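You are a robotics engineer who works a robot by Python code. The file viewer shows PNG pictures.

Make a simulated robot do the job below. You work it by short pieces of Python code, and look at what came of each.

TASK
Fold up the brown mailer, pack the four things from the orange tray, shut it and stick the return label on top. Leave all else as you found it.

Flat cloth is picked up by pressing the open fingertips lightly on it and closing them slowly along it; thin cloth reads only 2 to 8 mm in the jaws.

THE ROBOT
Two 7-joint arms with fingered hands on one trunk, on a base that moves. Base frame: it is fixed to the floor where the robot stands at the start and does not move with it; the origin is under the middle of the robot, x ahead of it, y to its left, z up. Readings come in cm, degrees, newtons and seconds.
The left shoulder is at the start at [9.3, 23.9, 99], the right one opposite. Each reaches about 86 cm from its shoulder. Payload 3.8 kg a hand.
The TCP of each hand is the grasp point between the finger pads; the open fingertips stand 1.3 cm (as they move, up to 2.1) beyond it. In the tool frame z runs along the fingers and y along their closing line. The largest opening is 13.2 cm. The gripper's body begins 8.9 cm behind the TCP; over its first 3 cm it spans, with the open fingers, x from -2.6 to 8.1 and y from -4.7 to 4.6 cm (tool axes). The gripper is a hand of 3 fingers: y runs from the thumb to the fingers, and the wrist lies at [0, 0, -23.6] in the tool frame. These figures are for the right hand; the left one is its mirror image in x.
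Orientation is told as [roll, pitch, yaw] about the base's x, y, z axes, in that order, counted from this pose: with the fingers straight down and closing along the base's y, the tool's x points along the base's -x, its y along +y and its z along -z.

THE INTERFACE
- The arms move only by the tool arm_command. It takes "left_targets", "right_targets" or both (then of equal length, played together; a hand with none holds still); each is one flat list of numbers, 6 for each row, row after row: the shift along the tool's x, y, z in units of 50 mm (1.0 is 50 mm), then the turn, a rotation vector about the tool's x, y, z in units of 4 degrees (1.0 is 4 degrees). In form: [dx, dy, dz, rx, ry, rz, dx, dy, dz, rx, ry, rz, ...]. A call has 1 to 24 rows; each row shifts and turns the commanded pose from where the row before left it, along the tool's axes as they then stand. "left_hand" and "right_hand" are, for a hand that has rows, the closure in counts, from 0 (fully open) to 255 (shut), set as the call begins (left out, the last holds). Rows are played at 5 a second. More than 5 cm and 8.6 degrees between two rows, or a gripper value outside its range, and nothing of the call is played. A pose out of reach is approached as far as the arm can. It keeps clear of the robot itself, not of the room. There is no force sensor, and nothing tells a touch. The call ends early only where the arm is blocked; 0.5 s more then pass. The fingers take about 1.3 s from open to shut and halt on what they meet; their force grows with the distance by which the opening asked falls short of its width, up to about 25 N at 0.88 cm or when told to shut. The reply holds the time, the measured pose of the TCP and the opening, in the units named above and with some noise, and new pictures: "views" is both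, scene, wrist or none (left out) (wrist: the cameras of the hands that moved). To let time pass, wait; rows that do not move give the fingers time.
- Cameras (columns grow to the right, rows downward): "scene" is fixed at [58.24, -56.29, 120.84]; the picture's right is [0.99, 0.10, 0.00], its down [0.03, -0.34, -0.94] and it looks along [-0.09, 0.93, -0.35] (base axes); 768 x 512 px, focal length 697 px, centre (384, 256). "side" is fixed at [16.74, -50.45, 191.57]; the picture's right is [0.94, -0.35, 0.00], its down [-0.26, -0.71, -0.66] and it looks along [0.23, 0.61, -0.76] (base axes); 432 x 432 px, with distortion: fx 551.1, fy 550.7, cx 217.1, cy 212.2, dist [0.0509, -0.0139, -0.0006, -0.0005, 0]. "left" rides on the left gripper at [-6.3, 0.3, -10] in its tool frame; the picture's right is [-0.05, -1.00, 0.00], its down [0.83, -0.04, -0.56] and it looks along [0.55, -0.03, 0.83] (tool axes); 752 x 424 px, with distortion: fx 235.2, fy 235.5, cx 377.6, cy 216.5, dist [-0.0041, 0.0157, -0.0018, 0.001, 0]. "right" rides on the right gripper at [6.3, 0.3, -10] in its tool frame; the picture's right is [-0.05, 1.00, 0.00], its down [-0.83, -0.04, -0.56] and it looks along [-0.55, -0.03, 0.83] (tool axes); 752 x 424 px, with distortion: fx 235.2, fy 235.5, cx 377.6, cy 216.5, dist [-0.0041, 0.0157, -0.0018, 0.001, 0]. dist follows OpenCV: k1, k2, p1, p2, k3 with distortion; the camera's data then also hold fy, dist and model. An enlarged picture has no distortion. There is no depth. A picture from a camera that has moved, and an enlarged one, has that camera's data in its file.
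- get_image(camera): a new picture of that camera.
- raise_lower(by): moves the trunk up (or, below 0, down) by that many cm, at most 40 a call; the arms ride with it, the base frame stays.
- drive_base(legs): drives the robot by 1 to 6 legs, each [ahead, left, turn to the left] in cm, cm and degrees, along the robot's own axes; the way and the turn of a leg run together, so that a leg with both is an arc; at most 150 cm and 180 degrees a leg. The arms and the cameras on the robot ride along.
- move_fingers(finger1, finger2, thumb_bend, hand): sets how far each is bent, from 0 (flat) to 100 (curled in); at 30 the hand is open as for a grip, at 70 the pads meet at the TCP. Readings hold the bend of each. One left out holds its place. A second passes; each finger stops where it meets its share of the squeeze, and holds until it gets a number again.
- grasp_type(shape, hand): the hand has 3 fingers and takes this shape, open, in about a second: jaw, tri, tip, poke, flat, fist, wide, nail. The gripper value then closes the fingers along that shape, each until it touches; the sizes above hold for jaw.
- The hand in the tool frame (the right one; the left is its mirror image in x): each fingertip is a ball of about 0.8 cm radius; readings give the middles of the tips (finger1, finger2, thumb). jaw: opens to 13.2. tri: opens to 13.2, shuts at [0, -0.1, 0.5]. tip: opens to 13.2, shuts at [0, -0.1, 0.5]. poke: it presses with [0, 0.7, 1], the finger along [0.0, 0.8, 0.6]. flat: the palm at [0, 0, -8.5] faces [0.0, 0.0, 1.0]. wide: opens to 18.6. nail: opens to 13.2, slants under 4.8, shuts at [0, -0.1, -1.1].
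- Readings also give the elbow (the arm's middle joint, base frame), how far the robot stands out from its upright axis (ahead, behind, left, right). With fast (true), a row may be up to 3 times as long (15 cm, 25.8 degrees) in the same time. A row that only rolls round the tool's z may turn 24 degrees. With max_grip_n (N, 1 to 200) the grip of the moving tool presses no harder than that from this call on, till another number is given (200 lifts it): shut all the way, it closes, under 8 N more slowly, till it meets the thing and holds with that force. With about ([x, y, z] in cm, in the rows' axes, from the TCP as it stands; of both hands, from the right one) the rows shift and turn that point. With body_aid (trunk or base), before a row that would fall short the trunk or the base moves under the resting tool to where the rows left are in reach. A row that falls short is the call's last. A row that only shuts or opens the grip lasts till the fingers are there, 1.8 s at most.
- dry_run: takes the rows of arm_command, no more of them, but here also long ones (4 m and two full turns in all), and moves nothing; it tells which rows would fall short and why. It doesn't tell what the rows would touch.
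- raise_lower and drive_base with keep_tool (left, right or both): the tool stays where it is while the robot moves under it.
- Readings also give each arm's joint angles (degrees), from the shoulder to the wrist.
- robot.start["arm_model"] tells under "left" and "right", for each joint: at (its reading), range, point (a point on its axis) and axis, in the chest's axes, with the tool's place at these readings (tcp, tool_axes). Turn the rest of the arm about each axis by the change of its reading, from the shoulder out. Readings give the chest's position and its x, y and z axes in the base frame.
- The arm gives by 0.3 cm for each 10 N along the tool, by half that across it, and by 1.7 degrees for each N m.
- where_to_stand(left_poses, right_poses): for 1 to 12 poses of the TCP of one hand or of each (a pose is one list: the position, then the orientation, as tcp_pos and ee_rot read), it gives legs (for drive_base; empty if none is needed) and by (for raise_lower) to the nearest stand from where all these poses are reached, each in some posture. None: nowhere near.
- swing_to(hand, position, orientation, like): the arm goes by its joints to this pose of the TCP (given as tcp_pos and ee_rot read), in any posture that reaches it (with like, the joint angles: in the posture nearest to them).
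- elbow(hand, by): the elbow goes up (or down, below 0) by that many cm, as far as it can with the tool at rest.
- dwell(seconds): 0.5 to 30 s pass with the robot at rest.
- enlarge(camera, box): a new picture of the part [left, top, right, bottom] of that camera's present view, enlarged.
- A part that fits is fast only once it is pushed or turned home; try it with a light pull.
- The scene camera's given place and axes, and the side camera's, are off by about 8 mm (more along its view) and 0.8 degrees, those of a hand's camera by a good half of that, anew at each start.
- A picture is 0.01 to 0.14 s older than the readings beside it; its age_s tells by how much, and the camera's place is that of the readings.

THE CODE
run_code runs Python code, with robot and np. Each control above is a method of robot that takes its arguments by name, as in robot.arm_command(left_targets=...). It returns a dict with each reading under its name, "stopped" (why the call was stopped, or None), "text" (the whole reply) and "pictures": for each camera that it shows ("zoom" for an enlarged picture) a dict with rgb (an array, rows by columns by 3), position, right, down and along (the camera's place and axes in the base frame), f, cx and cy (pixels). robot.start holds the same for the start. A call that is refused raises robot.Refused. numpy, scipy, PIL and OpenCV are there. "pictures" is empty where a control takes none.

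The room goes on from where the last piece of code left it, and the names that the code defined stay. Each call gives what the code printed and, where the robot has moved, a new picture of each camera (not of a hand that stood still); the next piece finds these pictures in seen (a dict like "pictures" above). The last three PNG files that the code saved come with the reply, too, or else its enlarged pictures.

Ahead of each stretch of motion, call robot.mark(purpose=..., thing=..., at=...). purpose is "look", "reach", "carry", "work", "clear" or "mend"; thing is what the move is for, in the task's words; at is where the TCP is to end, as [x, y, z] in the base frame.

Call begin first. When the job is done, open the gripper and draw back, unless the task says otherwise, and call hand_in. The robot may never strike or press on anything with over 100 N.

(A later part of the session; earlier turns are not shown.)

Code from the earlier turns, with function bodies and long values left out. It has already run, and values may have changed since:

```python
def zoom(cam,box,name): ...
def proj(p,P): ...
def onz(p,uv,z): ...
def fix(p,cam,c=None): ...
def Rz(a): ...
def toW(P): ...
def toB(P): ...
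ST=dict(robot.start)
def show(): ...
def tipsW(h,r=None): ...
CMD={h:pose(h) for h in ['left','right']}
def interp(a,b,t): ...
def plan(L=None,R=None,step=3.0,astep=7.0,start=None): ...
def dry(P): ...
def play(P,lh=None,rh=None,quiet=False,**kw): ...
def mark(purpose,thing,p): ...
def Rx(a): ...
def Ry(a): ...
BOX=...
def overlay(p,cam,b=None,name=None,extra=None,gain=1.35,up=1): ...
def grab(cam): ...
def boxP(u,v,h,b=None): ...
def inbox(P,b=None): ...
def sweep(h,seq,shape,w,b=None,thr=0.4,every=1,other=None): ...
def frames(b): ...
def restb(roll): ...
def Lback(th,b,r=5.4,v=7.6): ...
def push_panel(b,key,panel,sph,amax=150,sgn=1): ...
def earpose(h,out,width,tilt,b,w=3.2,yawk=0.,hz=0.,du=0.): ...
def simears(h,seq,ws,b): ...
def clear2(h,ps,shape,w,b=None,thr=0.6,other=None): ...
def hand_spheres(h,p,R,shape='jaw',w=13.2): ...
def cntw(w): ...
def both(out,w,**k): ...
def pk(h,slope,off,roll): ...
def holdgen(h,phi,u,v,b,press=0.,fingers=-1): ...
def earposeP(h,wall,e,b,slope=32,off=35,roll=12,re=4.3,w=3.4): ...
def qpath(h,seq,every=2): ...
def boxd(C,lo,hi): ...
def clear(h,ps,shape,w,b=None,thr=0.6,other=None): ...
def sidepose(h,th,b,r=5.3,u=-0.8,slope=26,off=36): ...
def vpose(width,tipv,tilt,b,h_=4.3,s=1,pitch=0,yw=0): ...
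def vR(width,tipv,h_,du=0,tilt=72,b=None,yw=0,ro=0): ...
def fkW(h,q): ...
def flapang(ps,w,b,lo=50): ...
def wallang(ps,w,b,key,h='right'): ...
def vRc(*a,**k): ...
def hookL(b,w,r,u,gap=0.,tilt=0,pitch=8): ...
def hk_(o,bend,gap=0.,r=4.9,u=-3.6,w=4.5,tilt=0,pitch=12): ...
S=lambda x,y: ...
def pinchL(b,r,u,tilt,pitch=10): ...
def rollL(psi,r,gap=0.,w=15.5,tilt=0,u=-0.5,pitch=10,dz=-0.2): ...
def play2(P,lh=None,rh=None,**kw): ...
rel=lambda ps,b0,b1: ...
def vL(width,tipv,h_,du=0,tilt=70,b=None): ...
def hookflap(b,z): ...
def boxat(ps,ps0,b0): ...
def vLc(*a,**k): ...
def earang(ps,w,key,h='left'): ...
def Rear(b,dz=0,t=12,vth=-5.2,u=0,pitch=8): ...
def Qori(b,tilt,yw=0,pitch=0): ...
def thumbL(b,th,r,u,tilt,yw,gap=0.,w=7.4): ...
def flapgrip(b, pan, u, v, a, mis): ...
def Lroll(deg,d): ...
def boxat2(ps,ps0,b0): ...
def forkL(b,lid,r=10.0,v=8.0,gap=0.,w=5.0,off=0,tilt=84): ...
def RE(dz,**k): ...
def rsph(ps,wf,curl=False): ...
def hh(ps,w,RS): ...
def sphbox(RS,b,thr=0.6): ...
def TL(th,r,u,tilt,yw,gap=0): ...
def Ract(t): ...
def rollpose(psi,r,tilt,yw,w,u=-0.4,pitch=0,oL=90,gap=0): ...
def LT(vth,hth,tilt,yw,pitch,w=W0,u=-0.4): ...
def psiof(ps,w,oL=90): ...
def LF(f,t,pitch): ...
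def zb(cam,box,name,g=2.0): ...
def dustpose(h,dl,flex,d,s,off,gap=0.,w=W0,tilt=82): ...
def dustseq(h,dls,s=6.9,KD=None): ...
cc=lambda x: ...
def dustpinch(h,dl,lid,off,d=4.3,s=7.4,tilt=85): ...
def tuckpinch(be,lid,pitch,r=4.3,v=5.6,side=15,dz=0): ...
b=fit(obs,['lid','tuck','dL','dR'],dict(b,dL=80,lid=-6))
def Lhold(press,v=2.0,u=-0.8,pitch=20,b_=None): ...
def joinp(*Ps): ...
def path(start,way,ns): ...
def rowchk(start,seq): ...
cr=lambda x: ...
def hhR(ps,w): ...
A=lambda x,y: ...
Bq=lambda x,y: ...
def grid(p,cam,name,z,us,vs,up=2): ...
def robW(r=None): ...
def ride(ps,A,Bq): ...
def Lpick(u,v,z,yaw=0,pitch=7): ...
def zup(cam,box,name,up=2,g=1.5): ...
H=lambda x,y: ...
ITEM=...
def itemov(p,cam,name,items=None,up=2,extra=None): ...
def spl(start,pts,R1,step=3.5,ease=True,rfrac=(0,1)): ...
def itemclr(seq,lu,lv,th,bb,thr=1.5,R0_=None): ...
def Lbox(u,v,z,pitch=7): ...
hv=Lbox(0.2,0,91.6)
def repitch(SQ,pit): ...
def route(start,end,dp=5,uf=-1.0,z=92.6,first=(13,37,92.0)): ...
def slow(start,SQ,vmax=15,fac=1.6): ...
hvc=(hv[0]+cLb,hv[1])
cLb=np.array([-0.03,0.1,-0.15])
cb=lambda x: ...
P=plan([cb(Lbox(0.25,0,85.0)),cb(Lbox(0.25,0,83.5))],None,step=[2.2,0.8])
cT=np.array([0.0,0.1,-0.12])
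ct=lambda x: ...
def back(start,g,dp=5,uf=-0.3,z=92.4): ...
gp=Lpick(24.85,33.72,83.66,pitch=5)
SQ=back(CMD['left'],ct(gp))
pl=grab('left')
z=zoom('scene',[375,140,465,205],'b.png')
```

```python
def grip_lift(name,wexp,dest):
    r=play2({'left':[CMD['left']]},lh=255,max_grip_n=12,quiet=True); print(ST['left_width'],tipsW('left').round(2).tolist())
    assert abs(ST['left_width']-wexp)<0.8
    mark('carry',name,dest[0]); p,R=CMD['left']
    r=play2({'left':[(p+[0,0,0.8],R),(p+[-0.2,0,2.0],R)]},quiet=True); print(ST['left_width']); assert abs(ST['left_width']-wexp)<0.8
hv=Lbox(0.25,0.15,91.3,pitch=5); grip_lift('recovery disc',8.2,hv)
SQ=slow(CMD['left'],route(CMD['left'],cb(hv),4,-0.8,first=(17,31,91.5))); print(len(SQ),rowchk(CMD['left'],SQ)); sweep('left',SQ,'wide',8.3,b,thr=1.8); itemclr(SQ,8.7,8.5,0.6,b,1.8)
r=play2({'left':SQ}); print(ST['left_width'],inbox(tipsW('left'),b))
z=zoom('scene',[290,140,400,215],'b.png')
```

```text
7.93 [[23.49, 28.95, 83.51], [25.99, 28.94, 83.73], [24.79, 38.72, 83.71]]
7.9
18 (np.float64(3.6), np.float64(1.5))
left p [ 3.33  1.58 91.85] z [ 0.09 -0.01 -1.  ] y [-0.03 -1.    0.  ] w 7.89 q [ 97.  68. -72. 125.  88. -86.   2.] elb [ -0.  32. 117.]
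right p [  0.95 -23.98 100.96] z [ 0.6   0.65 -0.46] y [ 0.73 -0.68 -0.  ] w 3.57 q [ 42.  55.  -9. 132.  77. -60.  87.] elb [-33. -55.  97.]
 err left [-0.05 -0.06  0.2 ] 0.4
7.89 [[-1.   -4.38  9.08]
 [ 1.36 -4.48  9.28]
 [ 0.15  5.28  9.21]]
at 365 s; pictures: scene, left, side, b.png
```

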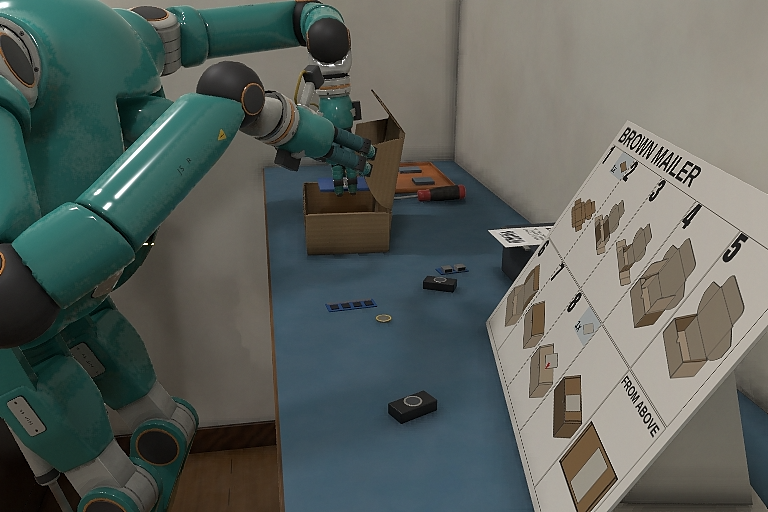

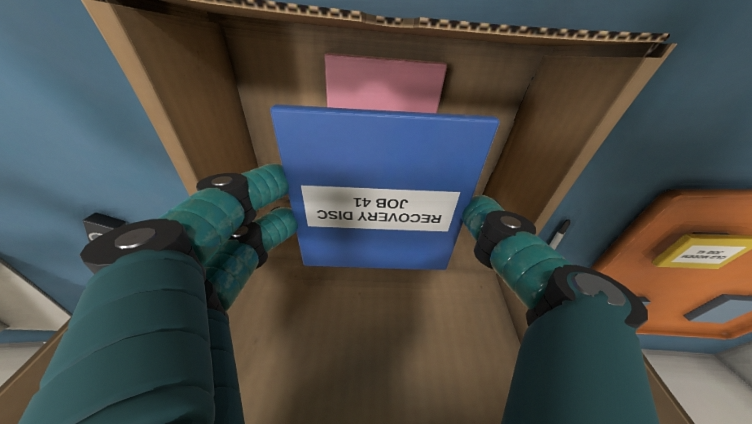

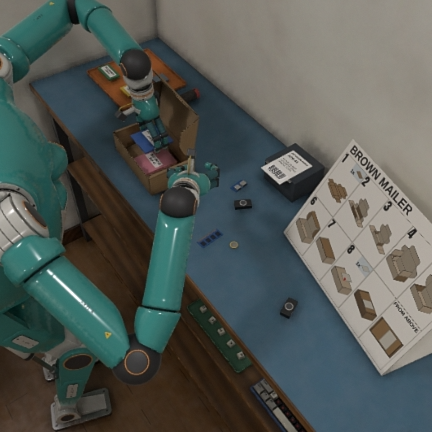

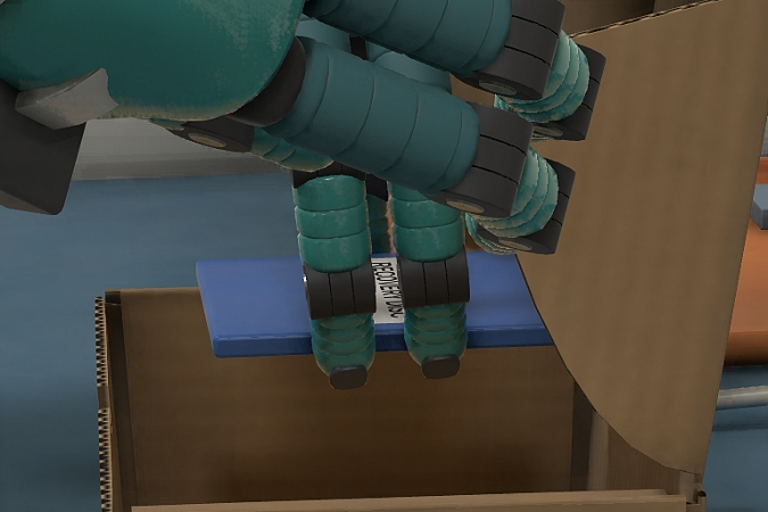

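```python
import inspect
show()
pr=grab('right'); overlay(pr,'right',b,'a.png',up=2)
ps=grab('side'); overlay(ps,'side',b,'b.png',up=2)
pl=grab('left'); overlay(pl,'left',b,'c.png',up=2)
print(CMD['left'])
```

```text
left p [ 3.33  1.58 91.85] z [ 0.09 -0.01 -1.  ] y [-0.03 -1.    0.  ] w 7.89 q [ 97.  68. -72. 125.  88. -86.   2.] elb [ -0.  32. 117.]
right p [  0.95 -23.98 100.96] z [ 0.6   0.65 -0.46] y [ 0.73 -0.68 -0.  ] w 3.57 q [ 42.  55.  -9. 132.  77. -60.  87.] elb [-33. -55.  97.]
(array([ 3.38,  1.64, 91.65]), array([[ 1.  , -0.04,  0.09],
       [-0.04, -1.  , -0.  ],
       [ 0.09, -0.  , -1.  ]]))
at 365 s; pictures: a.png, b.png, c.png
```

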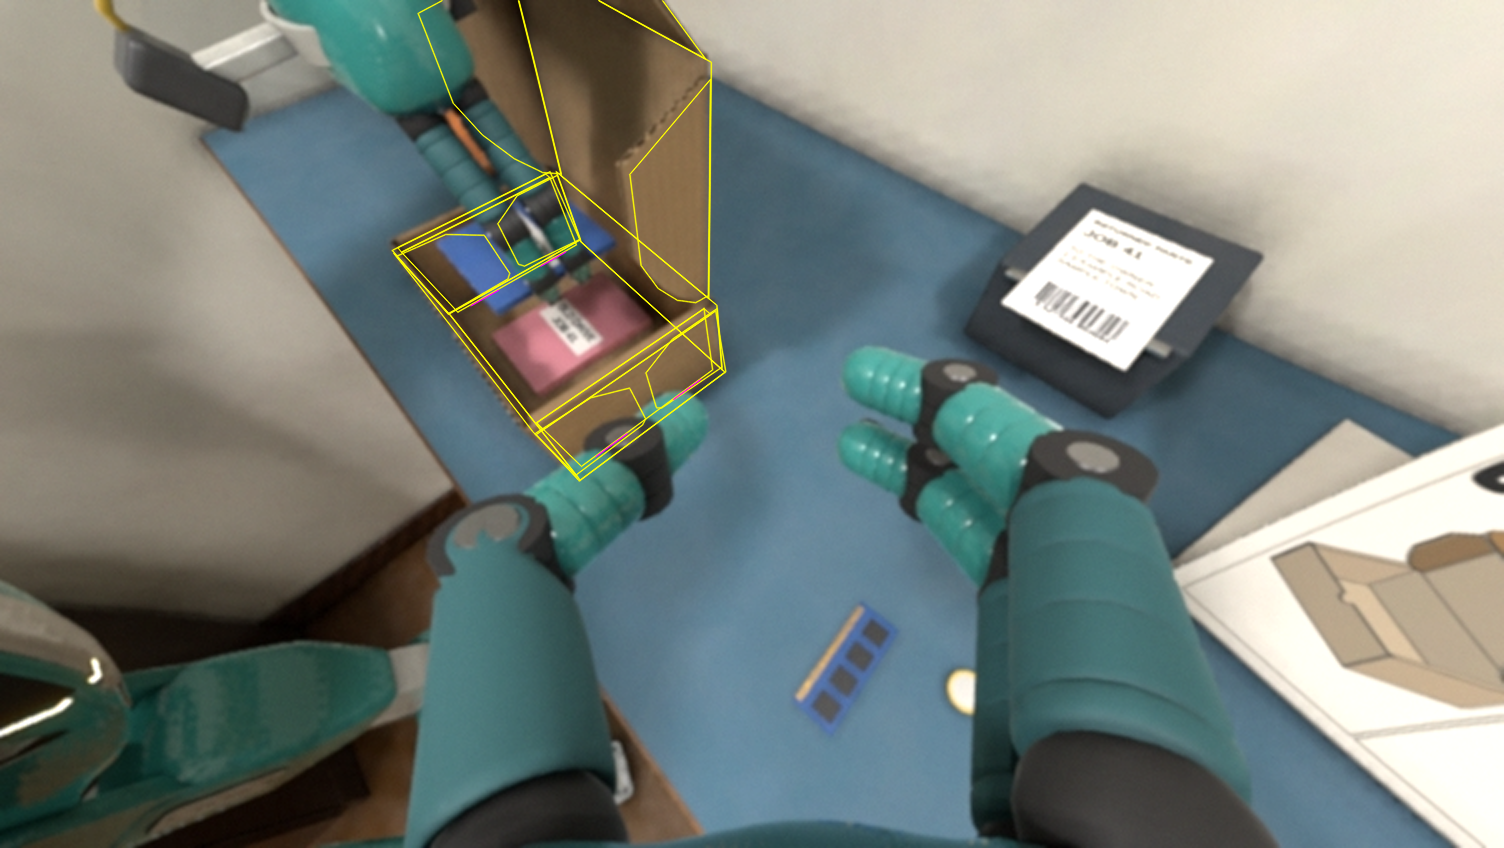

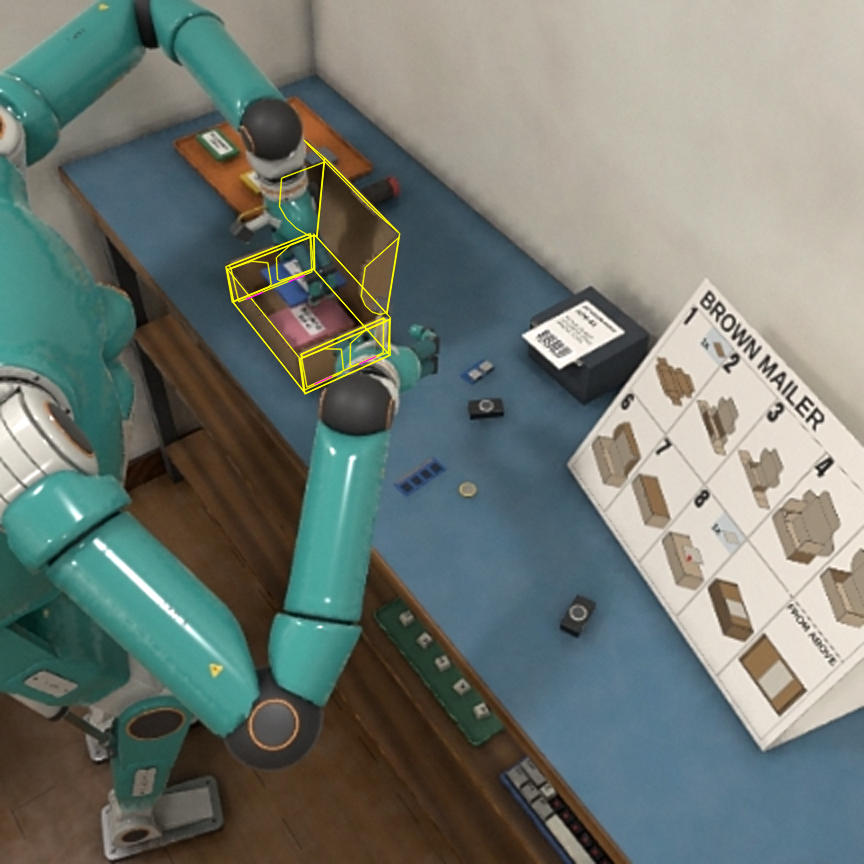

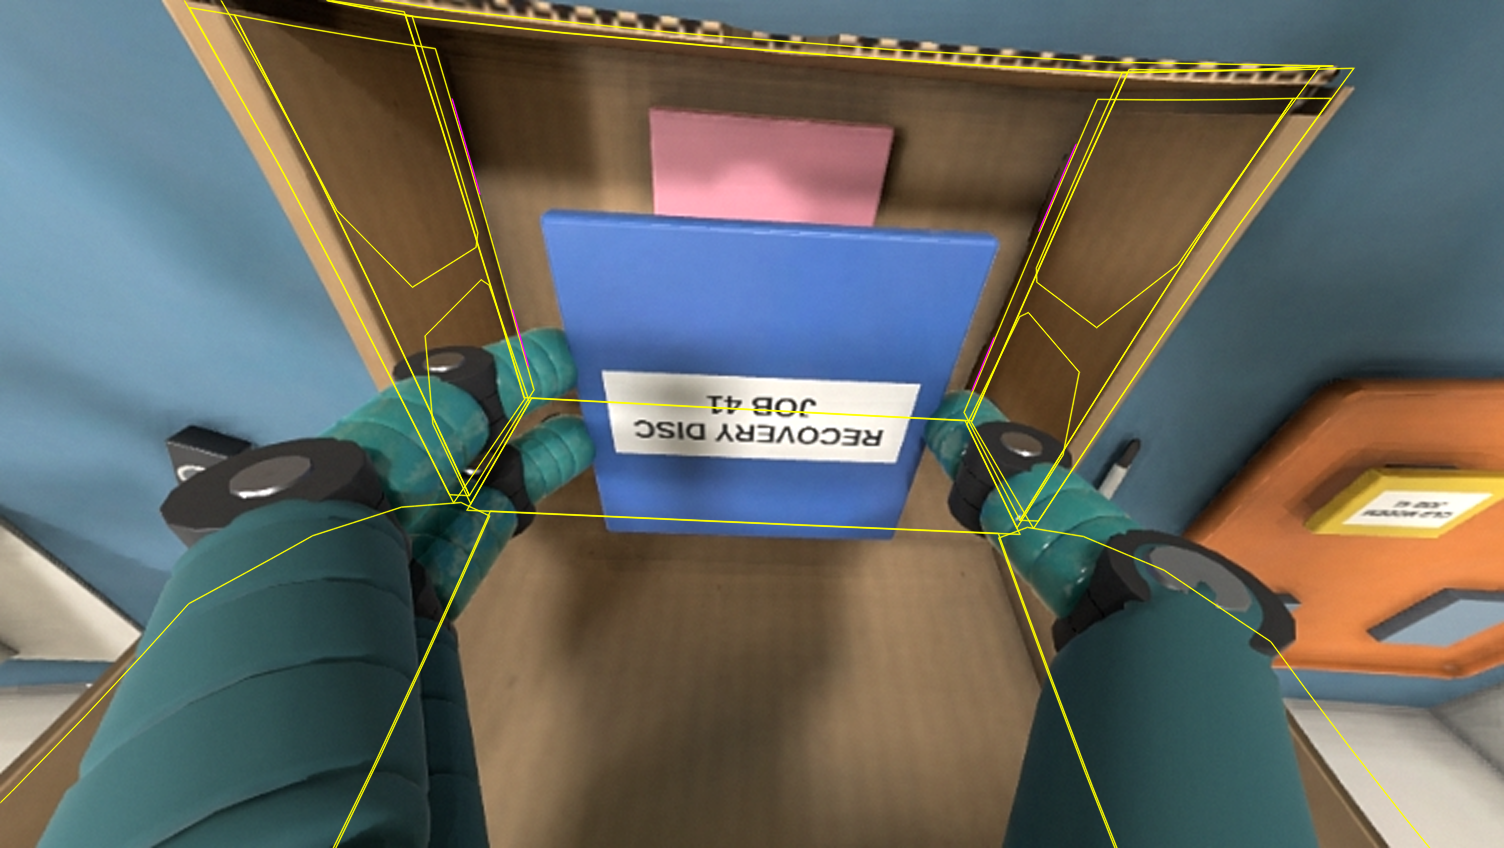

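```python
P=plan([cb(Lbox(0.25,0.0,85.0,pitch=5)),cb(Lbox(0.25,0.0,83.68,pitch=5))],None,step=[2.2,0.8])
sweep('left',P['left'],'wide',9.5,b,0.5)
mark('carry','blue recovery disc',P['left'][-1][0])
r=play(P)
print(tipsW('left').round(2))
mark('clear','blue recovery disc',P['left'][-1][0])
r=play2({'left':[CMD['left']]},lh=cntw(9.6)); print(ST['left_width'])
pr=grab('right'); overlay(pr,'right',b,'a.png',up=2)
pl=grab('left'); overlay(pl,'left',b,'c.png',up=2)
```

```text
left 4 {'base': ('f1_tip', 0.25)}
left p [ 3.27  1.41 84.19] z [ 0.09 -0.   -1.  ] y [-0.03 -1.    0.  ] w 7.89 q [ 91.  64. -78. 124.  78. -80.   4.] elb [  1.  31. 114.]
right p [  0.93 -23.98 100.96] z [ 0.6   0.65 -0.46] y [ 0.73 -0.68  0.  ] w 3.57 q [ 42.  55.  -9. 132.  77. -60.  87.] elb [-34. -55.  96.]
 err left [-0.1  -0.08  0.16] 0.3
[[ 1.98 -3.11 83.6 ]
 [ 4.34 -3.3  83.8 ]
 [ 3.49  6.5  83.77]]
left p [ 3.31  1.36 84.06] z [ 0.09 -0.   -1.  ] y [-0.03 -1.    0.  ] w 9.6 q [ 91.  64. -78. 124.  78. -80.   4.] elb [  1.  31. 114.]
right p [  0.95 -23.97 100.96] z [ 0.6   0.65 -0.46] y [ 0.73 -0.68 -0.  ] w 3.57 q [ 42.  55.  -9. 132.  77. -60.  87.] elb [-34. -55.  96.]
 err left [-0.07 -0.13  0.03] 0.3
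9.6
at 368 s; pictures: scene, left, side, a.png, c.png
```

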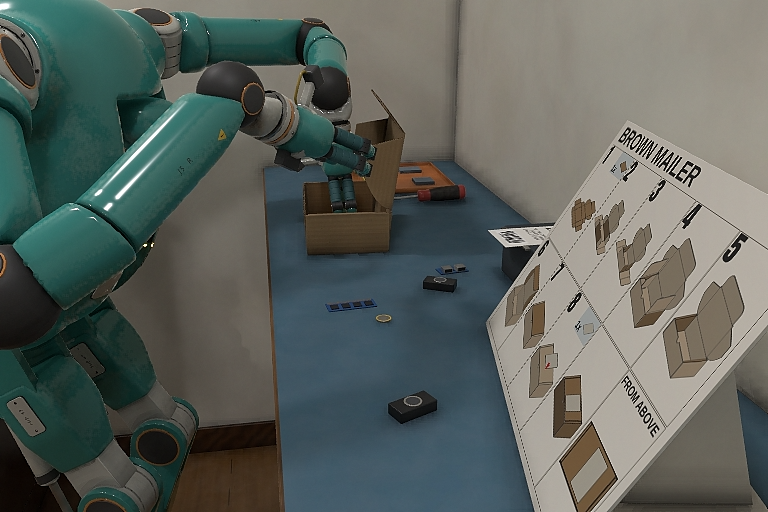

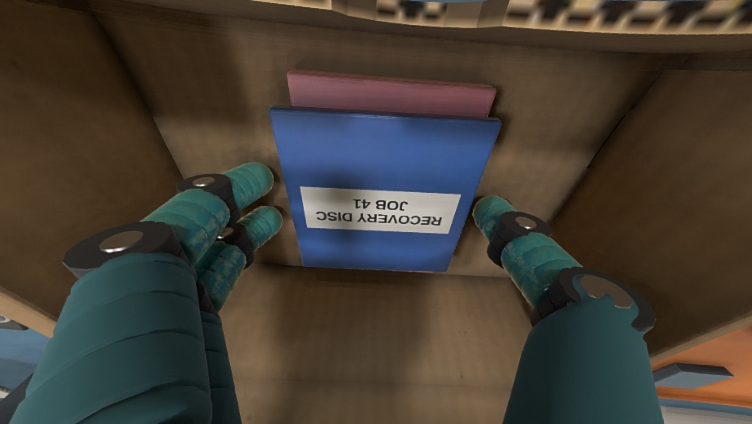

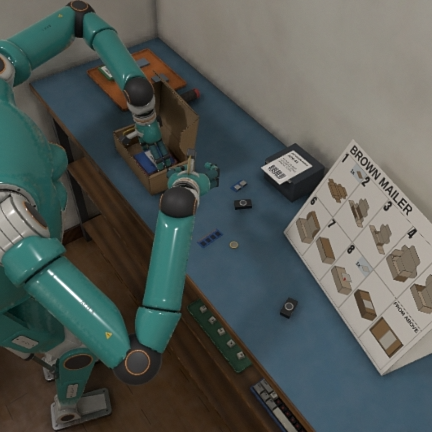

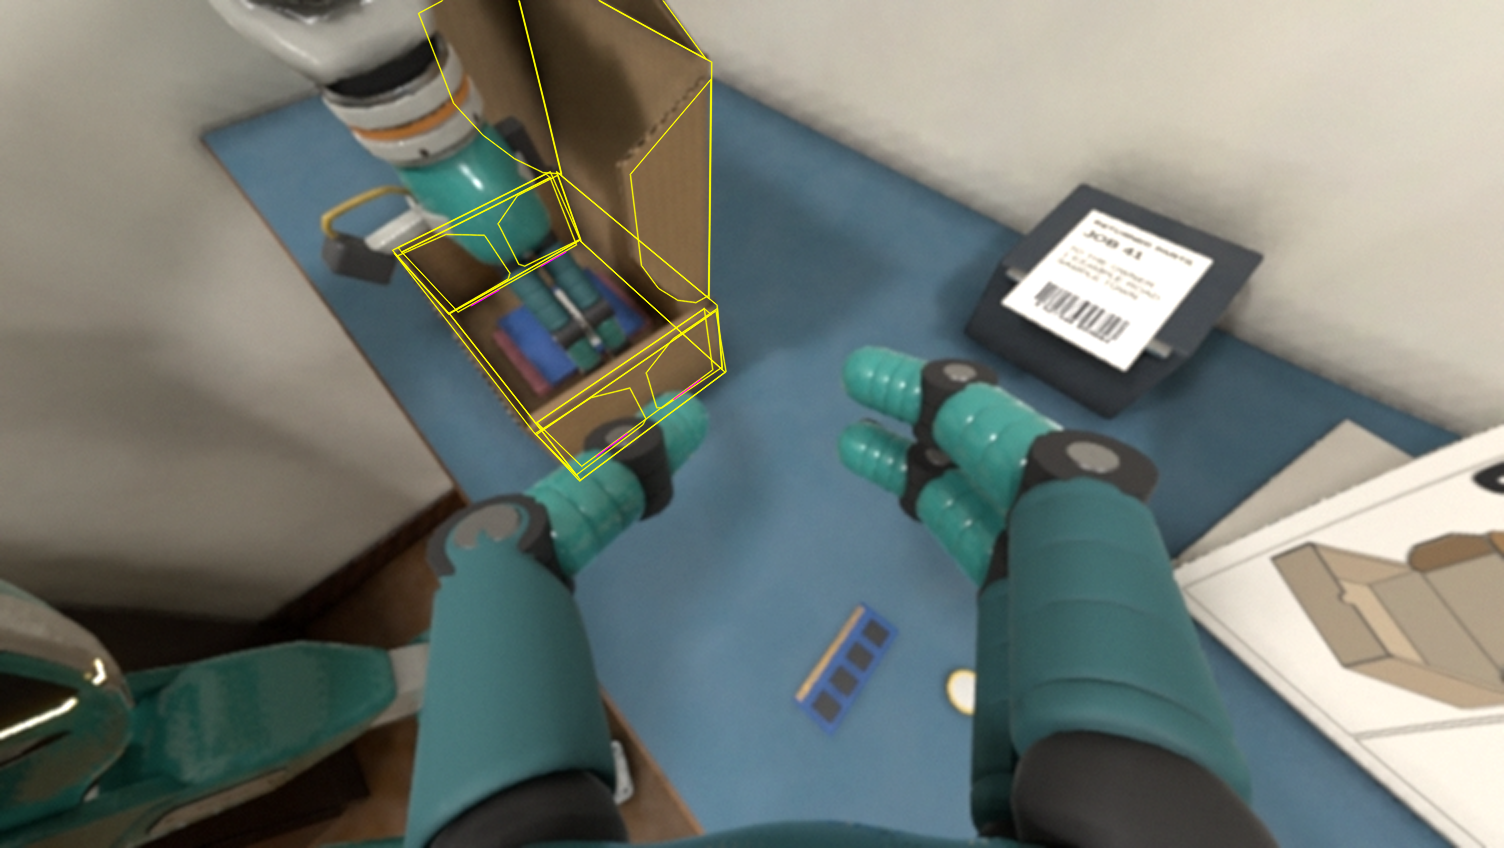

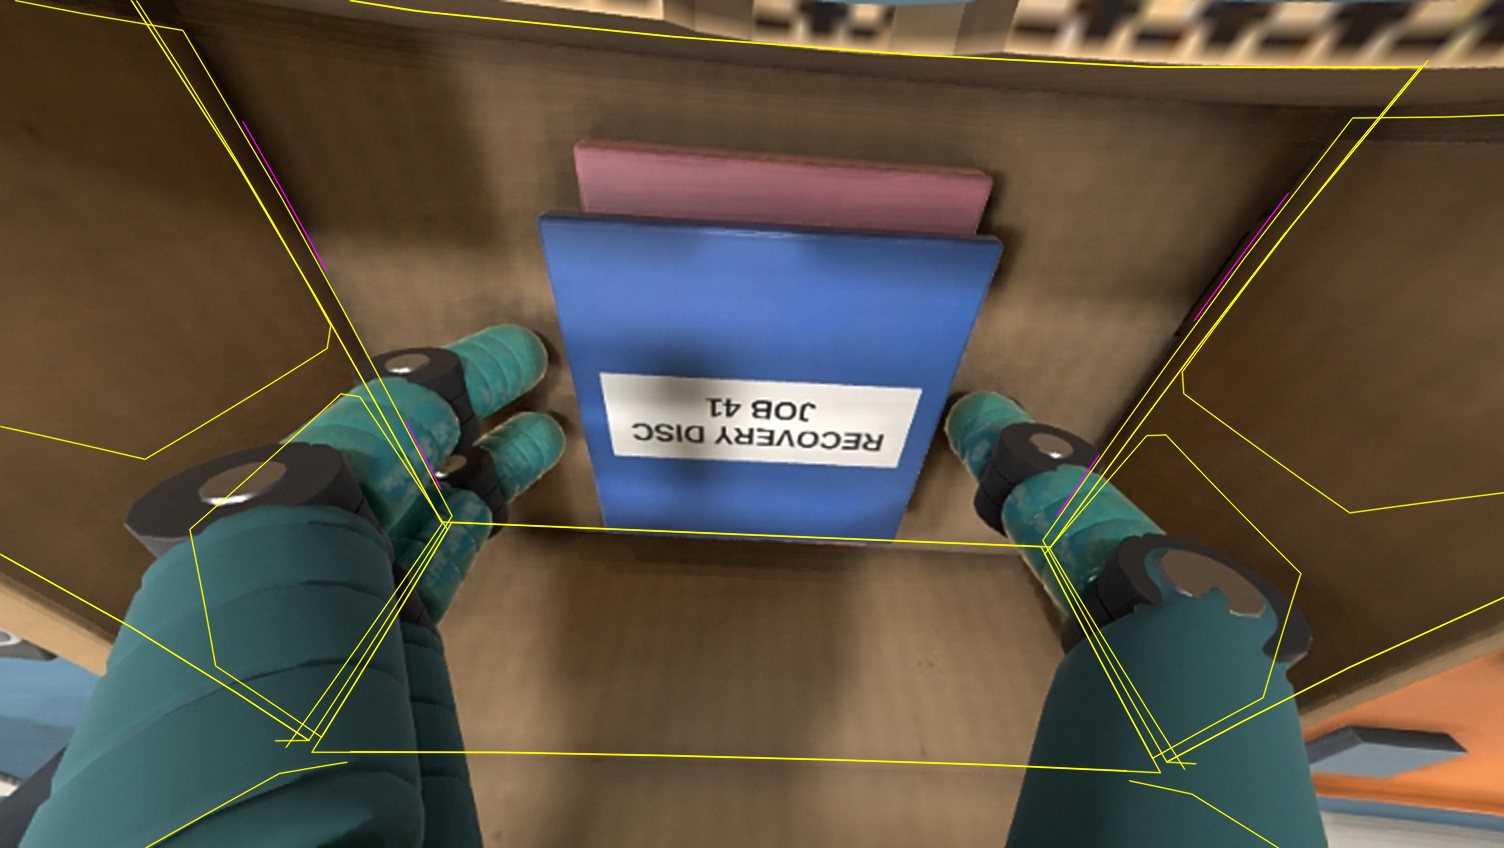

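```python
z=zoom('side',[80,40,180,140],'a.png')
gp=Lpick(12.9,45.9,83.95,pitch=5)
SQ=back(CMD['left'],ct(gp))
for p,R in SQ: print(p.round(1), R[:,2].round(2))
sweep('left',SQ,'wide',9.4,b,1.0)
```

```text
[ 3.3  1.5 85.9] [ 0.09 -0.   -1.  ]
[ 2.9  1.6 89.3] [ 0.09 -0.   -1.  ]
[ 1.5  2.8 91.9] [ 0.07 -0.   -1.  ]
[ 0.3  5.9 92.4] [ 0.02 -0.   -1.  ]
[-0.3  9.3 92.6] [-0. -0. -1.]
[-0.1 12.7 92.6] [-0. -0. -1.]
[ 0.2 16.  92.7] [-0. -0. -1.]
[ 0.6 19.4 92.7] [-0. -0. -1.]
[ 1.2 22.8 92.7] [ 0.01 -0.   -1.  ]
[ 1.9 26.1 92.7] [ 0.02 -0.   -1.  ]
[ 2.9 29.3 92.6] [ 0.03 -0.   -1.  ]
[ 4.1 32.5 92.4] [ 0.04 -0.   -1.  ]
[ 5.4 35.6 92.2] [ 0.05 -0.   -1.  ]
[ 6.9 38.7 92. ] [ 0.07 -0.   -1.  ]
[ 8.5 41.6 91.6] [ 0.08 -0.   -1.  ]
[10.3 44.4 90.9] [ 0.08 -0.   -1.  ]
[12.1 45.9 88.7] [ 0.09 -0.   -1.  ]
[12.6 46.  86.9] [ 0.09  0.   -1.  ]
[12.8 46.  85.4] [ 0.09  0.   -1.  ]
[12.9 46.  84.6] [ 0.09  0.   -1.  ]
[12.9 46.  84.3] [ 0.09  0.   -1.  ]
   left 18 {'tray': ('f1_tip', -0.11)}
   left 19 {'tray': ('f1_tip', -0.8)}
   left 20 {'table': ('f1_tip', 0.86), 'tray': ('f1_tip', -0.8)}
at 368 s; pictures: a.png
```

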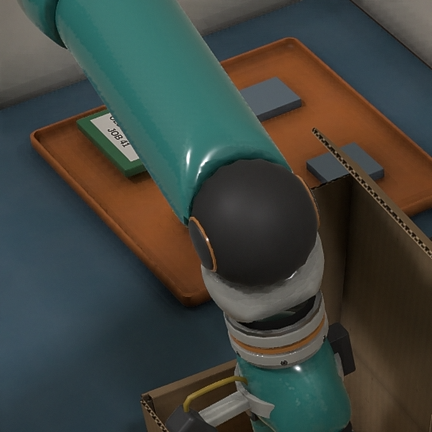

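```python
P={'left':SQ[:-3]}
print(rowchk(CMD['left'],SQ)); r=dry(P)
assert 'short' not in r['text'] or 'no row' in r['text'].lower() or True
mark('reach','green memory',gp[0])
r=play2(P)
pl=grab('left'); itemov(pl,'left','a.png',items={k:ITEM[k] for k in ('green','yellow')},extra=[[12.9,45.9,84.3]])
print(tipsW('left').round(2))
```

```text
(np.float64(3.4), np.float64(3.0))
every row is in reach
left fingertips at the last pose, as now bent (base frame): [[38.4, 102.5, 86.4], [40.7, 103.1, 86.5], [36.6, 113.8, 86.6]]
left p [12.41 46.07 87.19] z [ 0.09  0.   -1.  ] y [-0. -1. -0.] w 9.62 q [ 76. 110. -84.  88. 110. -60. -83.] elb [-17.  46. 122.]
right p [  0.94 -23.96 100.97] z [ 0.6   0.65 -0.46] y [ 0.73 -0.68  0.  ] w 3.57 q [ 42.  55.  -9. 132.  77. -60.  87.] elb [-34. -55.  96.]
 err left [-0.15  0.07  0.26] 0.2
[[11.28 40.5  86.61]
 [13.71 40.39 86.7 ]
 [12.47 51.86 86.83]]
at 372 s; pictures: scene, left, side, a.png
```

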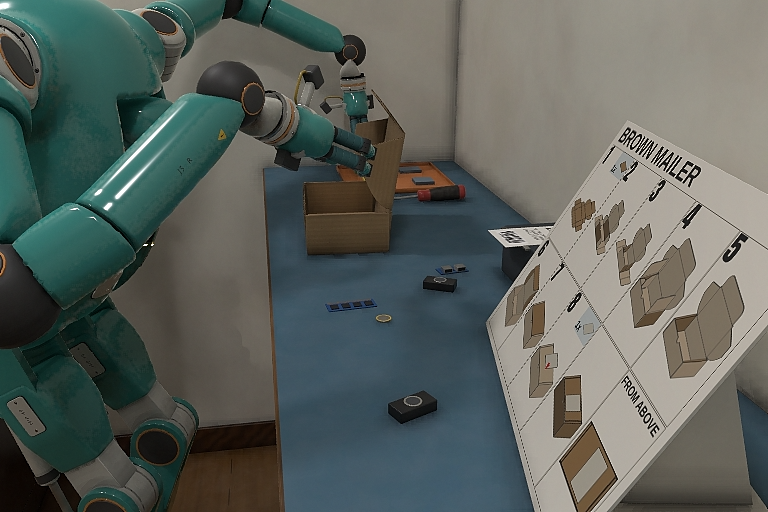

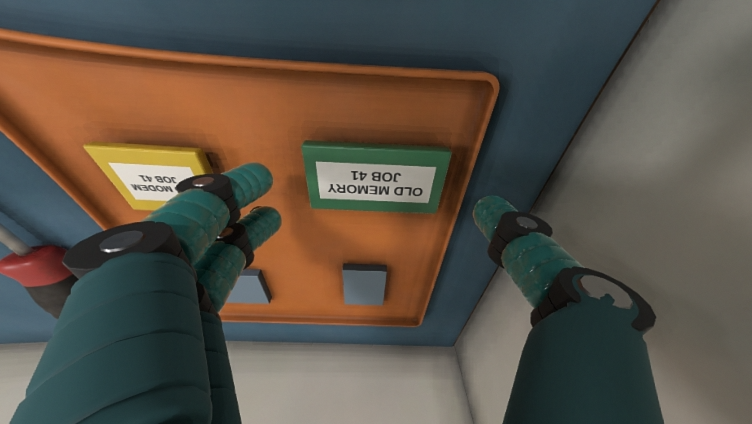

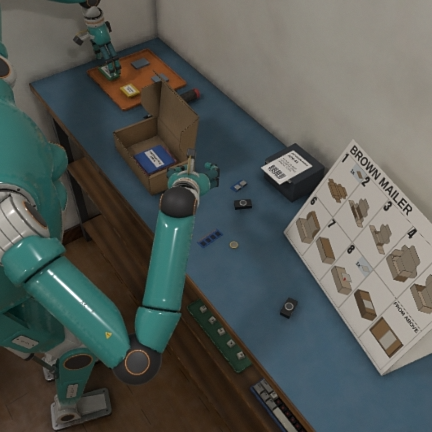

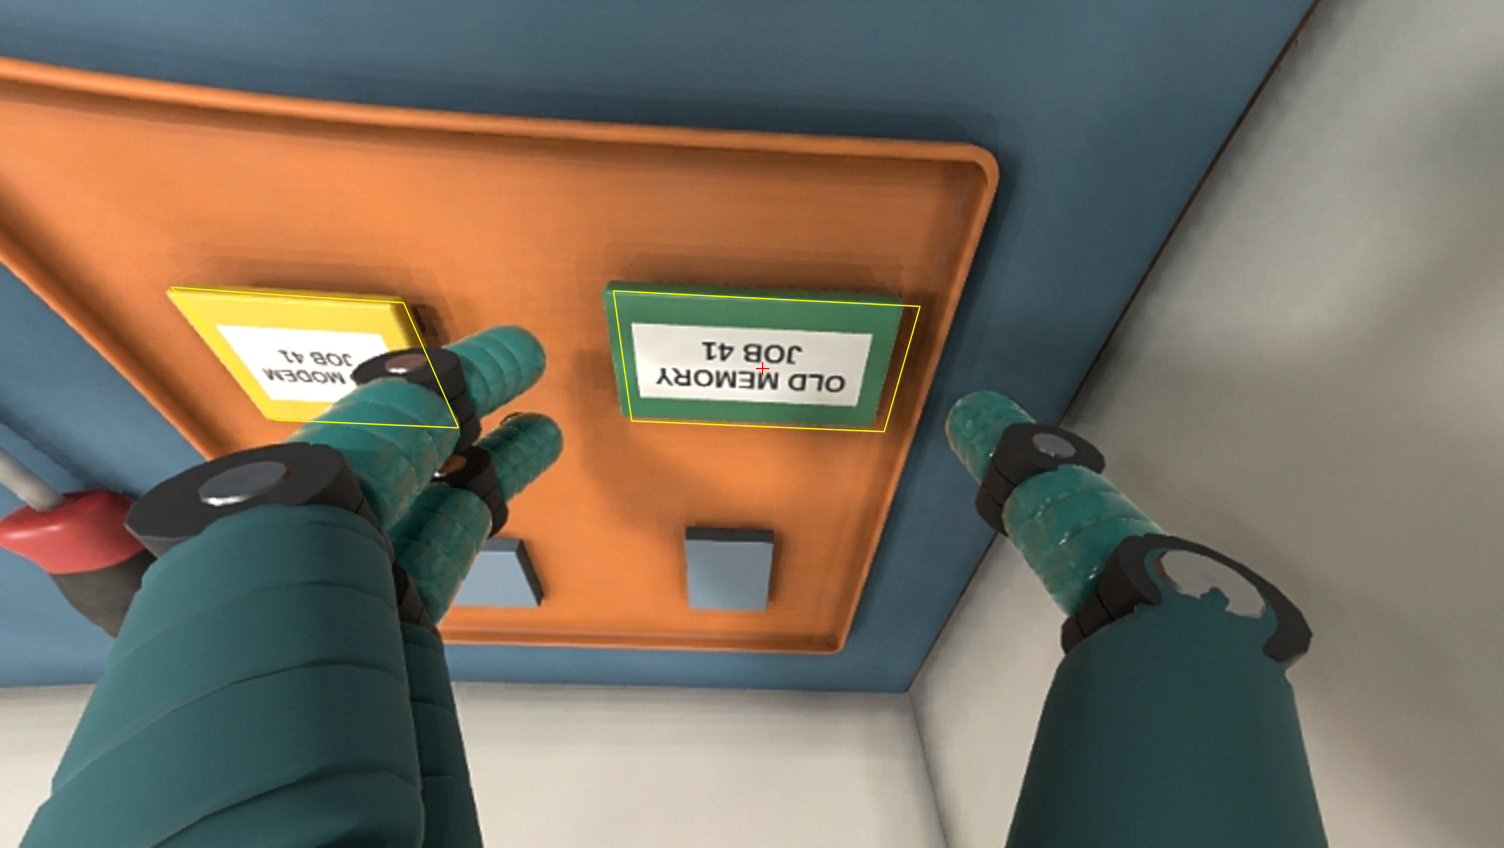

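```python
q=fix(pl,'left')
for nm,uv,zs in [('g_fr',(604,289),[84.2,84.3]),('g_fl',(903,302),[84.2,84.3]),('g_bl',(874,426),[84.2,84.3]),('g_br',(622,417),[84.2,84.3]),('rim',(940,355),[82.8,83.2,83.6]),('rimin',(930,350),[82.8,83.2,83.6]),('y_fr',(167,291),[84.0]),('y_fl',(393,302),[84.0]),('y_br',(270,418),[84.0])]:
    print(nm,[np.round(toW(onz(q,[(uv[0]+.5)/2-.5,(uv[1]+.5)/2-.5],z)),2).tolist() for z in zs])
z=zup('left',[400,40,520,160],'a.png',up=1,g=1.2)
z=zup('scene',[330,140,470,210],'b.png',up=2,g=1.6)
```

```text
g_fr [[10.82, 41.64, 84.2], [10.78, 41.67, 84.3]]
g_fl [[10.76, 49.47, 84.2], [10.72, 49.44, 84.3]]
g_bl [[14.89, 49.58, 84.2], [14.81, 49.55, 84.3]]
g_br [[14.95, 41.59, 84.2], [14.88, 41.63, 84.3]]
rim [[13.01, 51.58, 82.8], [12.8, 51.39, 83.2], [12.58, 51.2, 83.6]]
rimin [[12.85, 51.21, 82.8], [12.64, 51.03, 83.2], [12.43, 50.86, 83.6]]
y_fr [[11.7, 30.37, 84.0]]
y_fl [[11.59, 35.89, 84.0]]
y_br [[15.78, 30.41, 84.0]]
at 372 s; pictures: a.png, b.png
```

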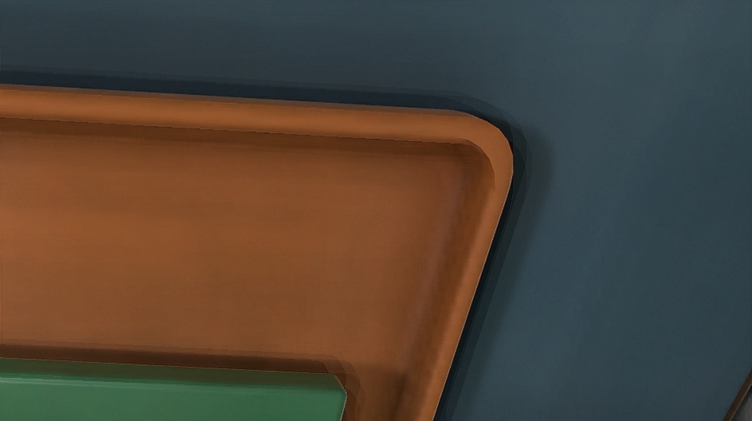

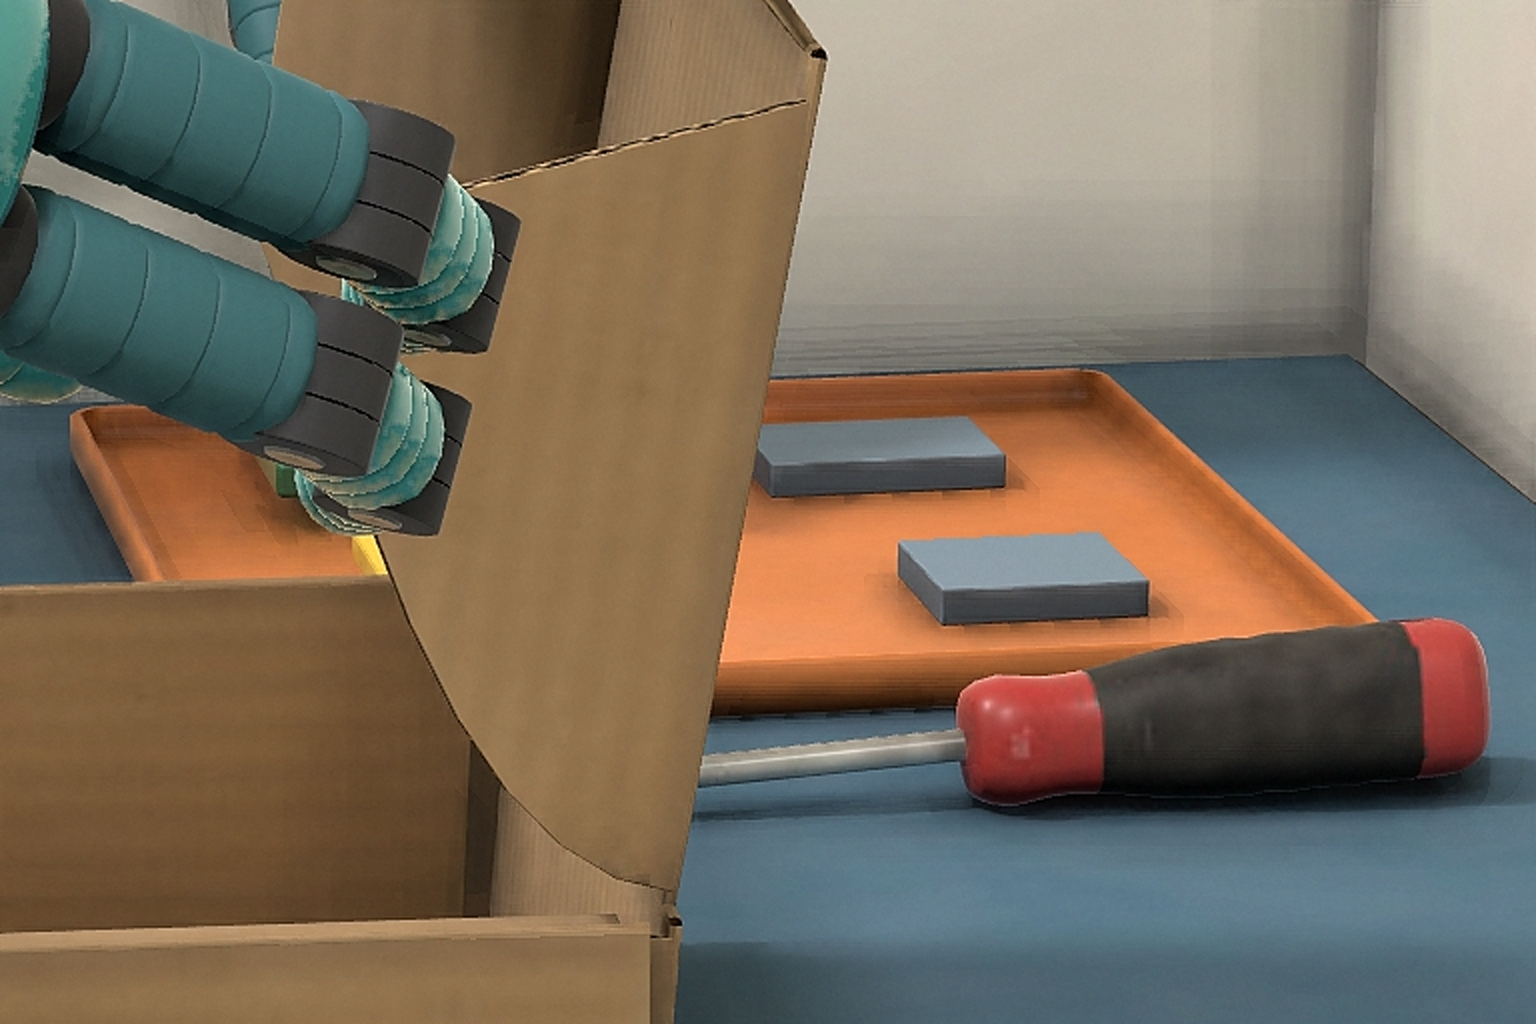

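```python
ITEM['green']=(12.82,45.57,4.15,7.85,83.4,84.3); ITEM['yellow']=(13.7,33.15,4.15,5.55,83.4,84.0)
gp=Lpick(12.82,45.42,83.98,pitch=5); g=(gp[0]+[0.12,-0.04,-0.15],gp[1])
mark('reach','green memory',g[0])
r=play2({'left':[(g[0]+[-0.1,0.05,1.9],g[1]),(g[0]+[0,0,1.1],g[1]),(g[0]+[0,0,0.4],g[1]),g]},lh=cntw(8.55))
print(tipsW('left').round(2))
pl=grab('left'); itemov(pl,'left','a.png',items={k:ITEM[k] for k in ('green','yellow')})
```

```text
left p [12.82 45.36 84.5 ] z [ 0.09  0.   -1.  ] y [-0. -1. -0.] w 8.34 q [ 74. 108. -85.  88. 109. -56. -82.] elb [-16.  46. 122.]
right p [  0.95 -23.97 100.96] z [ 0.6   0.65 -0.46] y [ 0.73 -0.68 -0.  ] w 3.57 q [ 42.  55.  -9. 132.  77. -60.  87.] elb [-34. -55.  96.]
 err left [-0.08 -0.02  0.17] 0.2
[[11.65 40.49 83.86]
 [14.07 40.5  83.92]
 [12.96 50.53 84.07]]
at 373 s; pictures: scene, left, side, a.png
```

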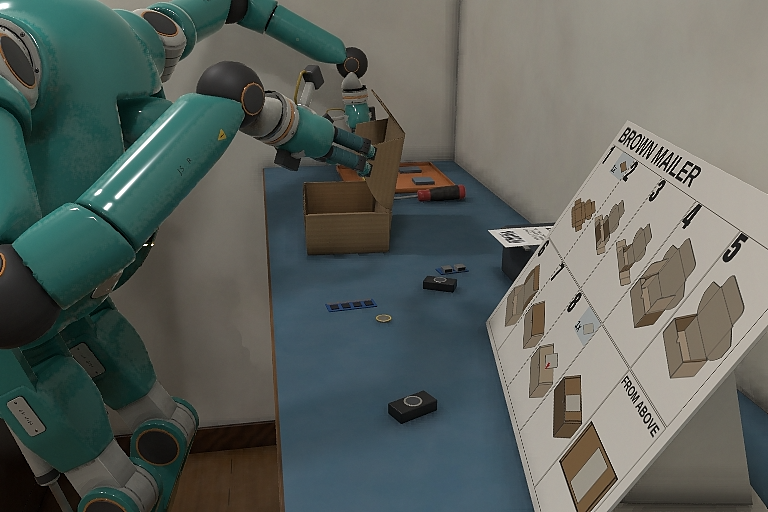

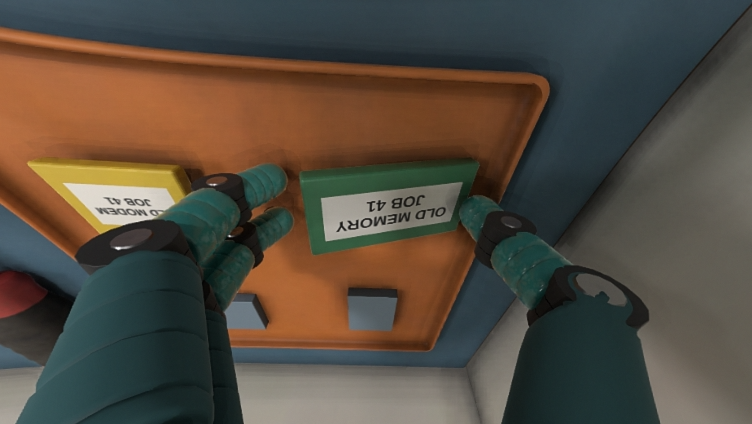

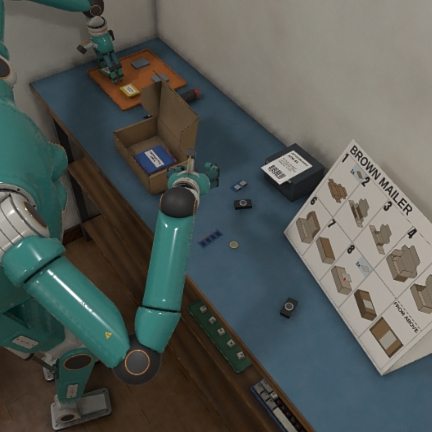

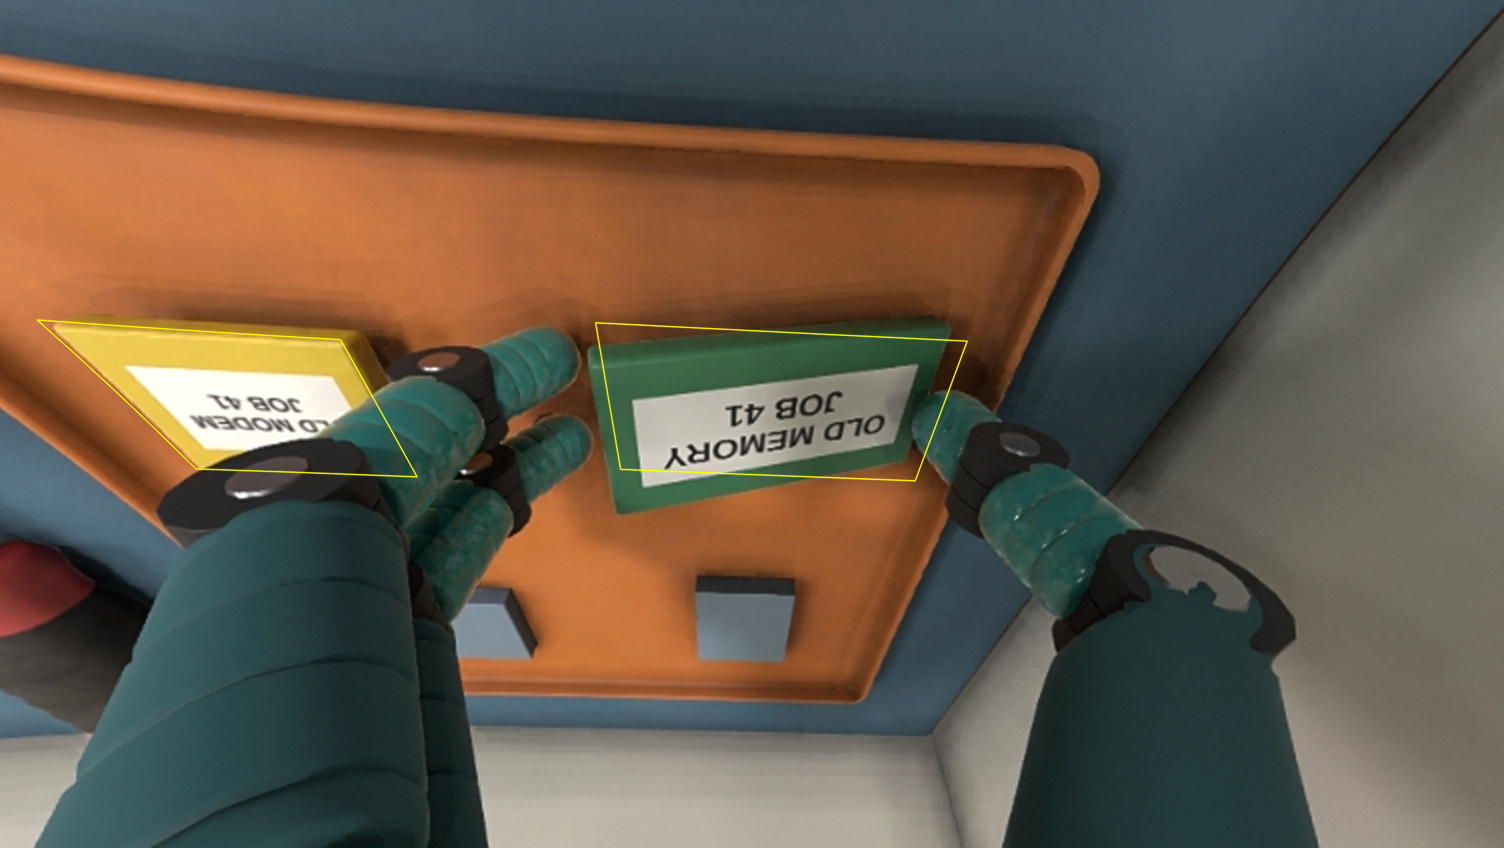

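```python
z=zup('left',[270,130,510,270],'a.png',up=2,g=1.4)
from scipy.optimize import least_squares
q=fix(pl,'left')
uv=(np.array([[590,351],[946,326],[908,462],[617,514]])+.5)/2-.5
loc=np.array([[-1,-1,0],[-1,1,0],[1,1,0],[1,-1,0]])*[4.15/2,7.85/2,0]
def cor(x): return x[:3]+loc@(Rz(x[3])@Rx(x[4])@Ry(x[5])).T
s=least_squares(lambda x:(proj(q,toB(cor(x)))-uv).ravel(),[12.8,45.5,84.3,0,0,0]); print(s.x.round(2),s.fun.round(1)); print(cor(s.x).round(2))
z=zup('side',[90,50,140,100],'b.png',up=2,g=1.4)
```

```text
[ 12.85  45.67  84.58  -0.65 -16.51  -4.34] [ 0.2  0.5  0.4 -1.3 -1.   1.4  0.2 -0.4]
[[10.74 41.88 85.54]
 [10.82 49.41 83.31]
 [14.96 49.45 83.61]
 [14.88 41.92 85.84]]
at 373 s; pictures: a.png, b.png
```

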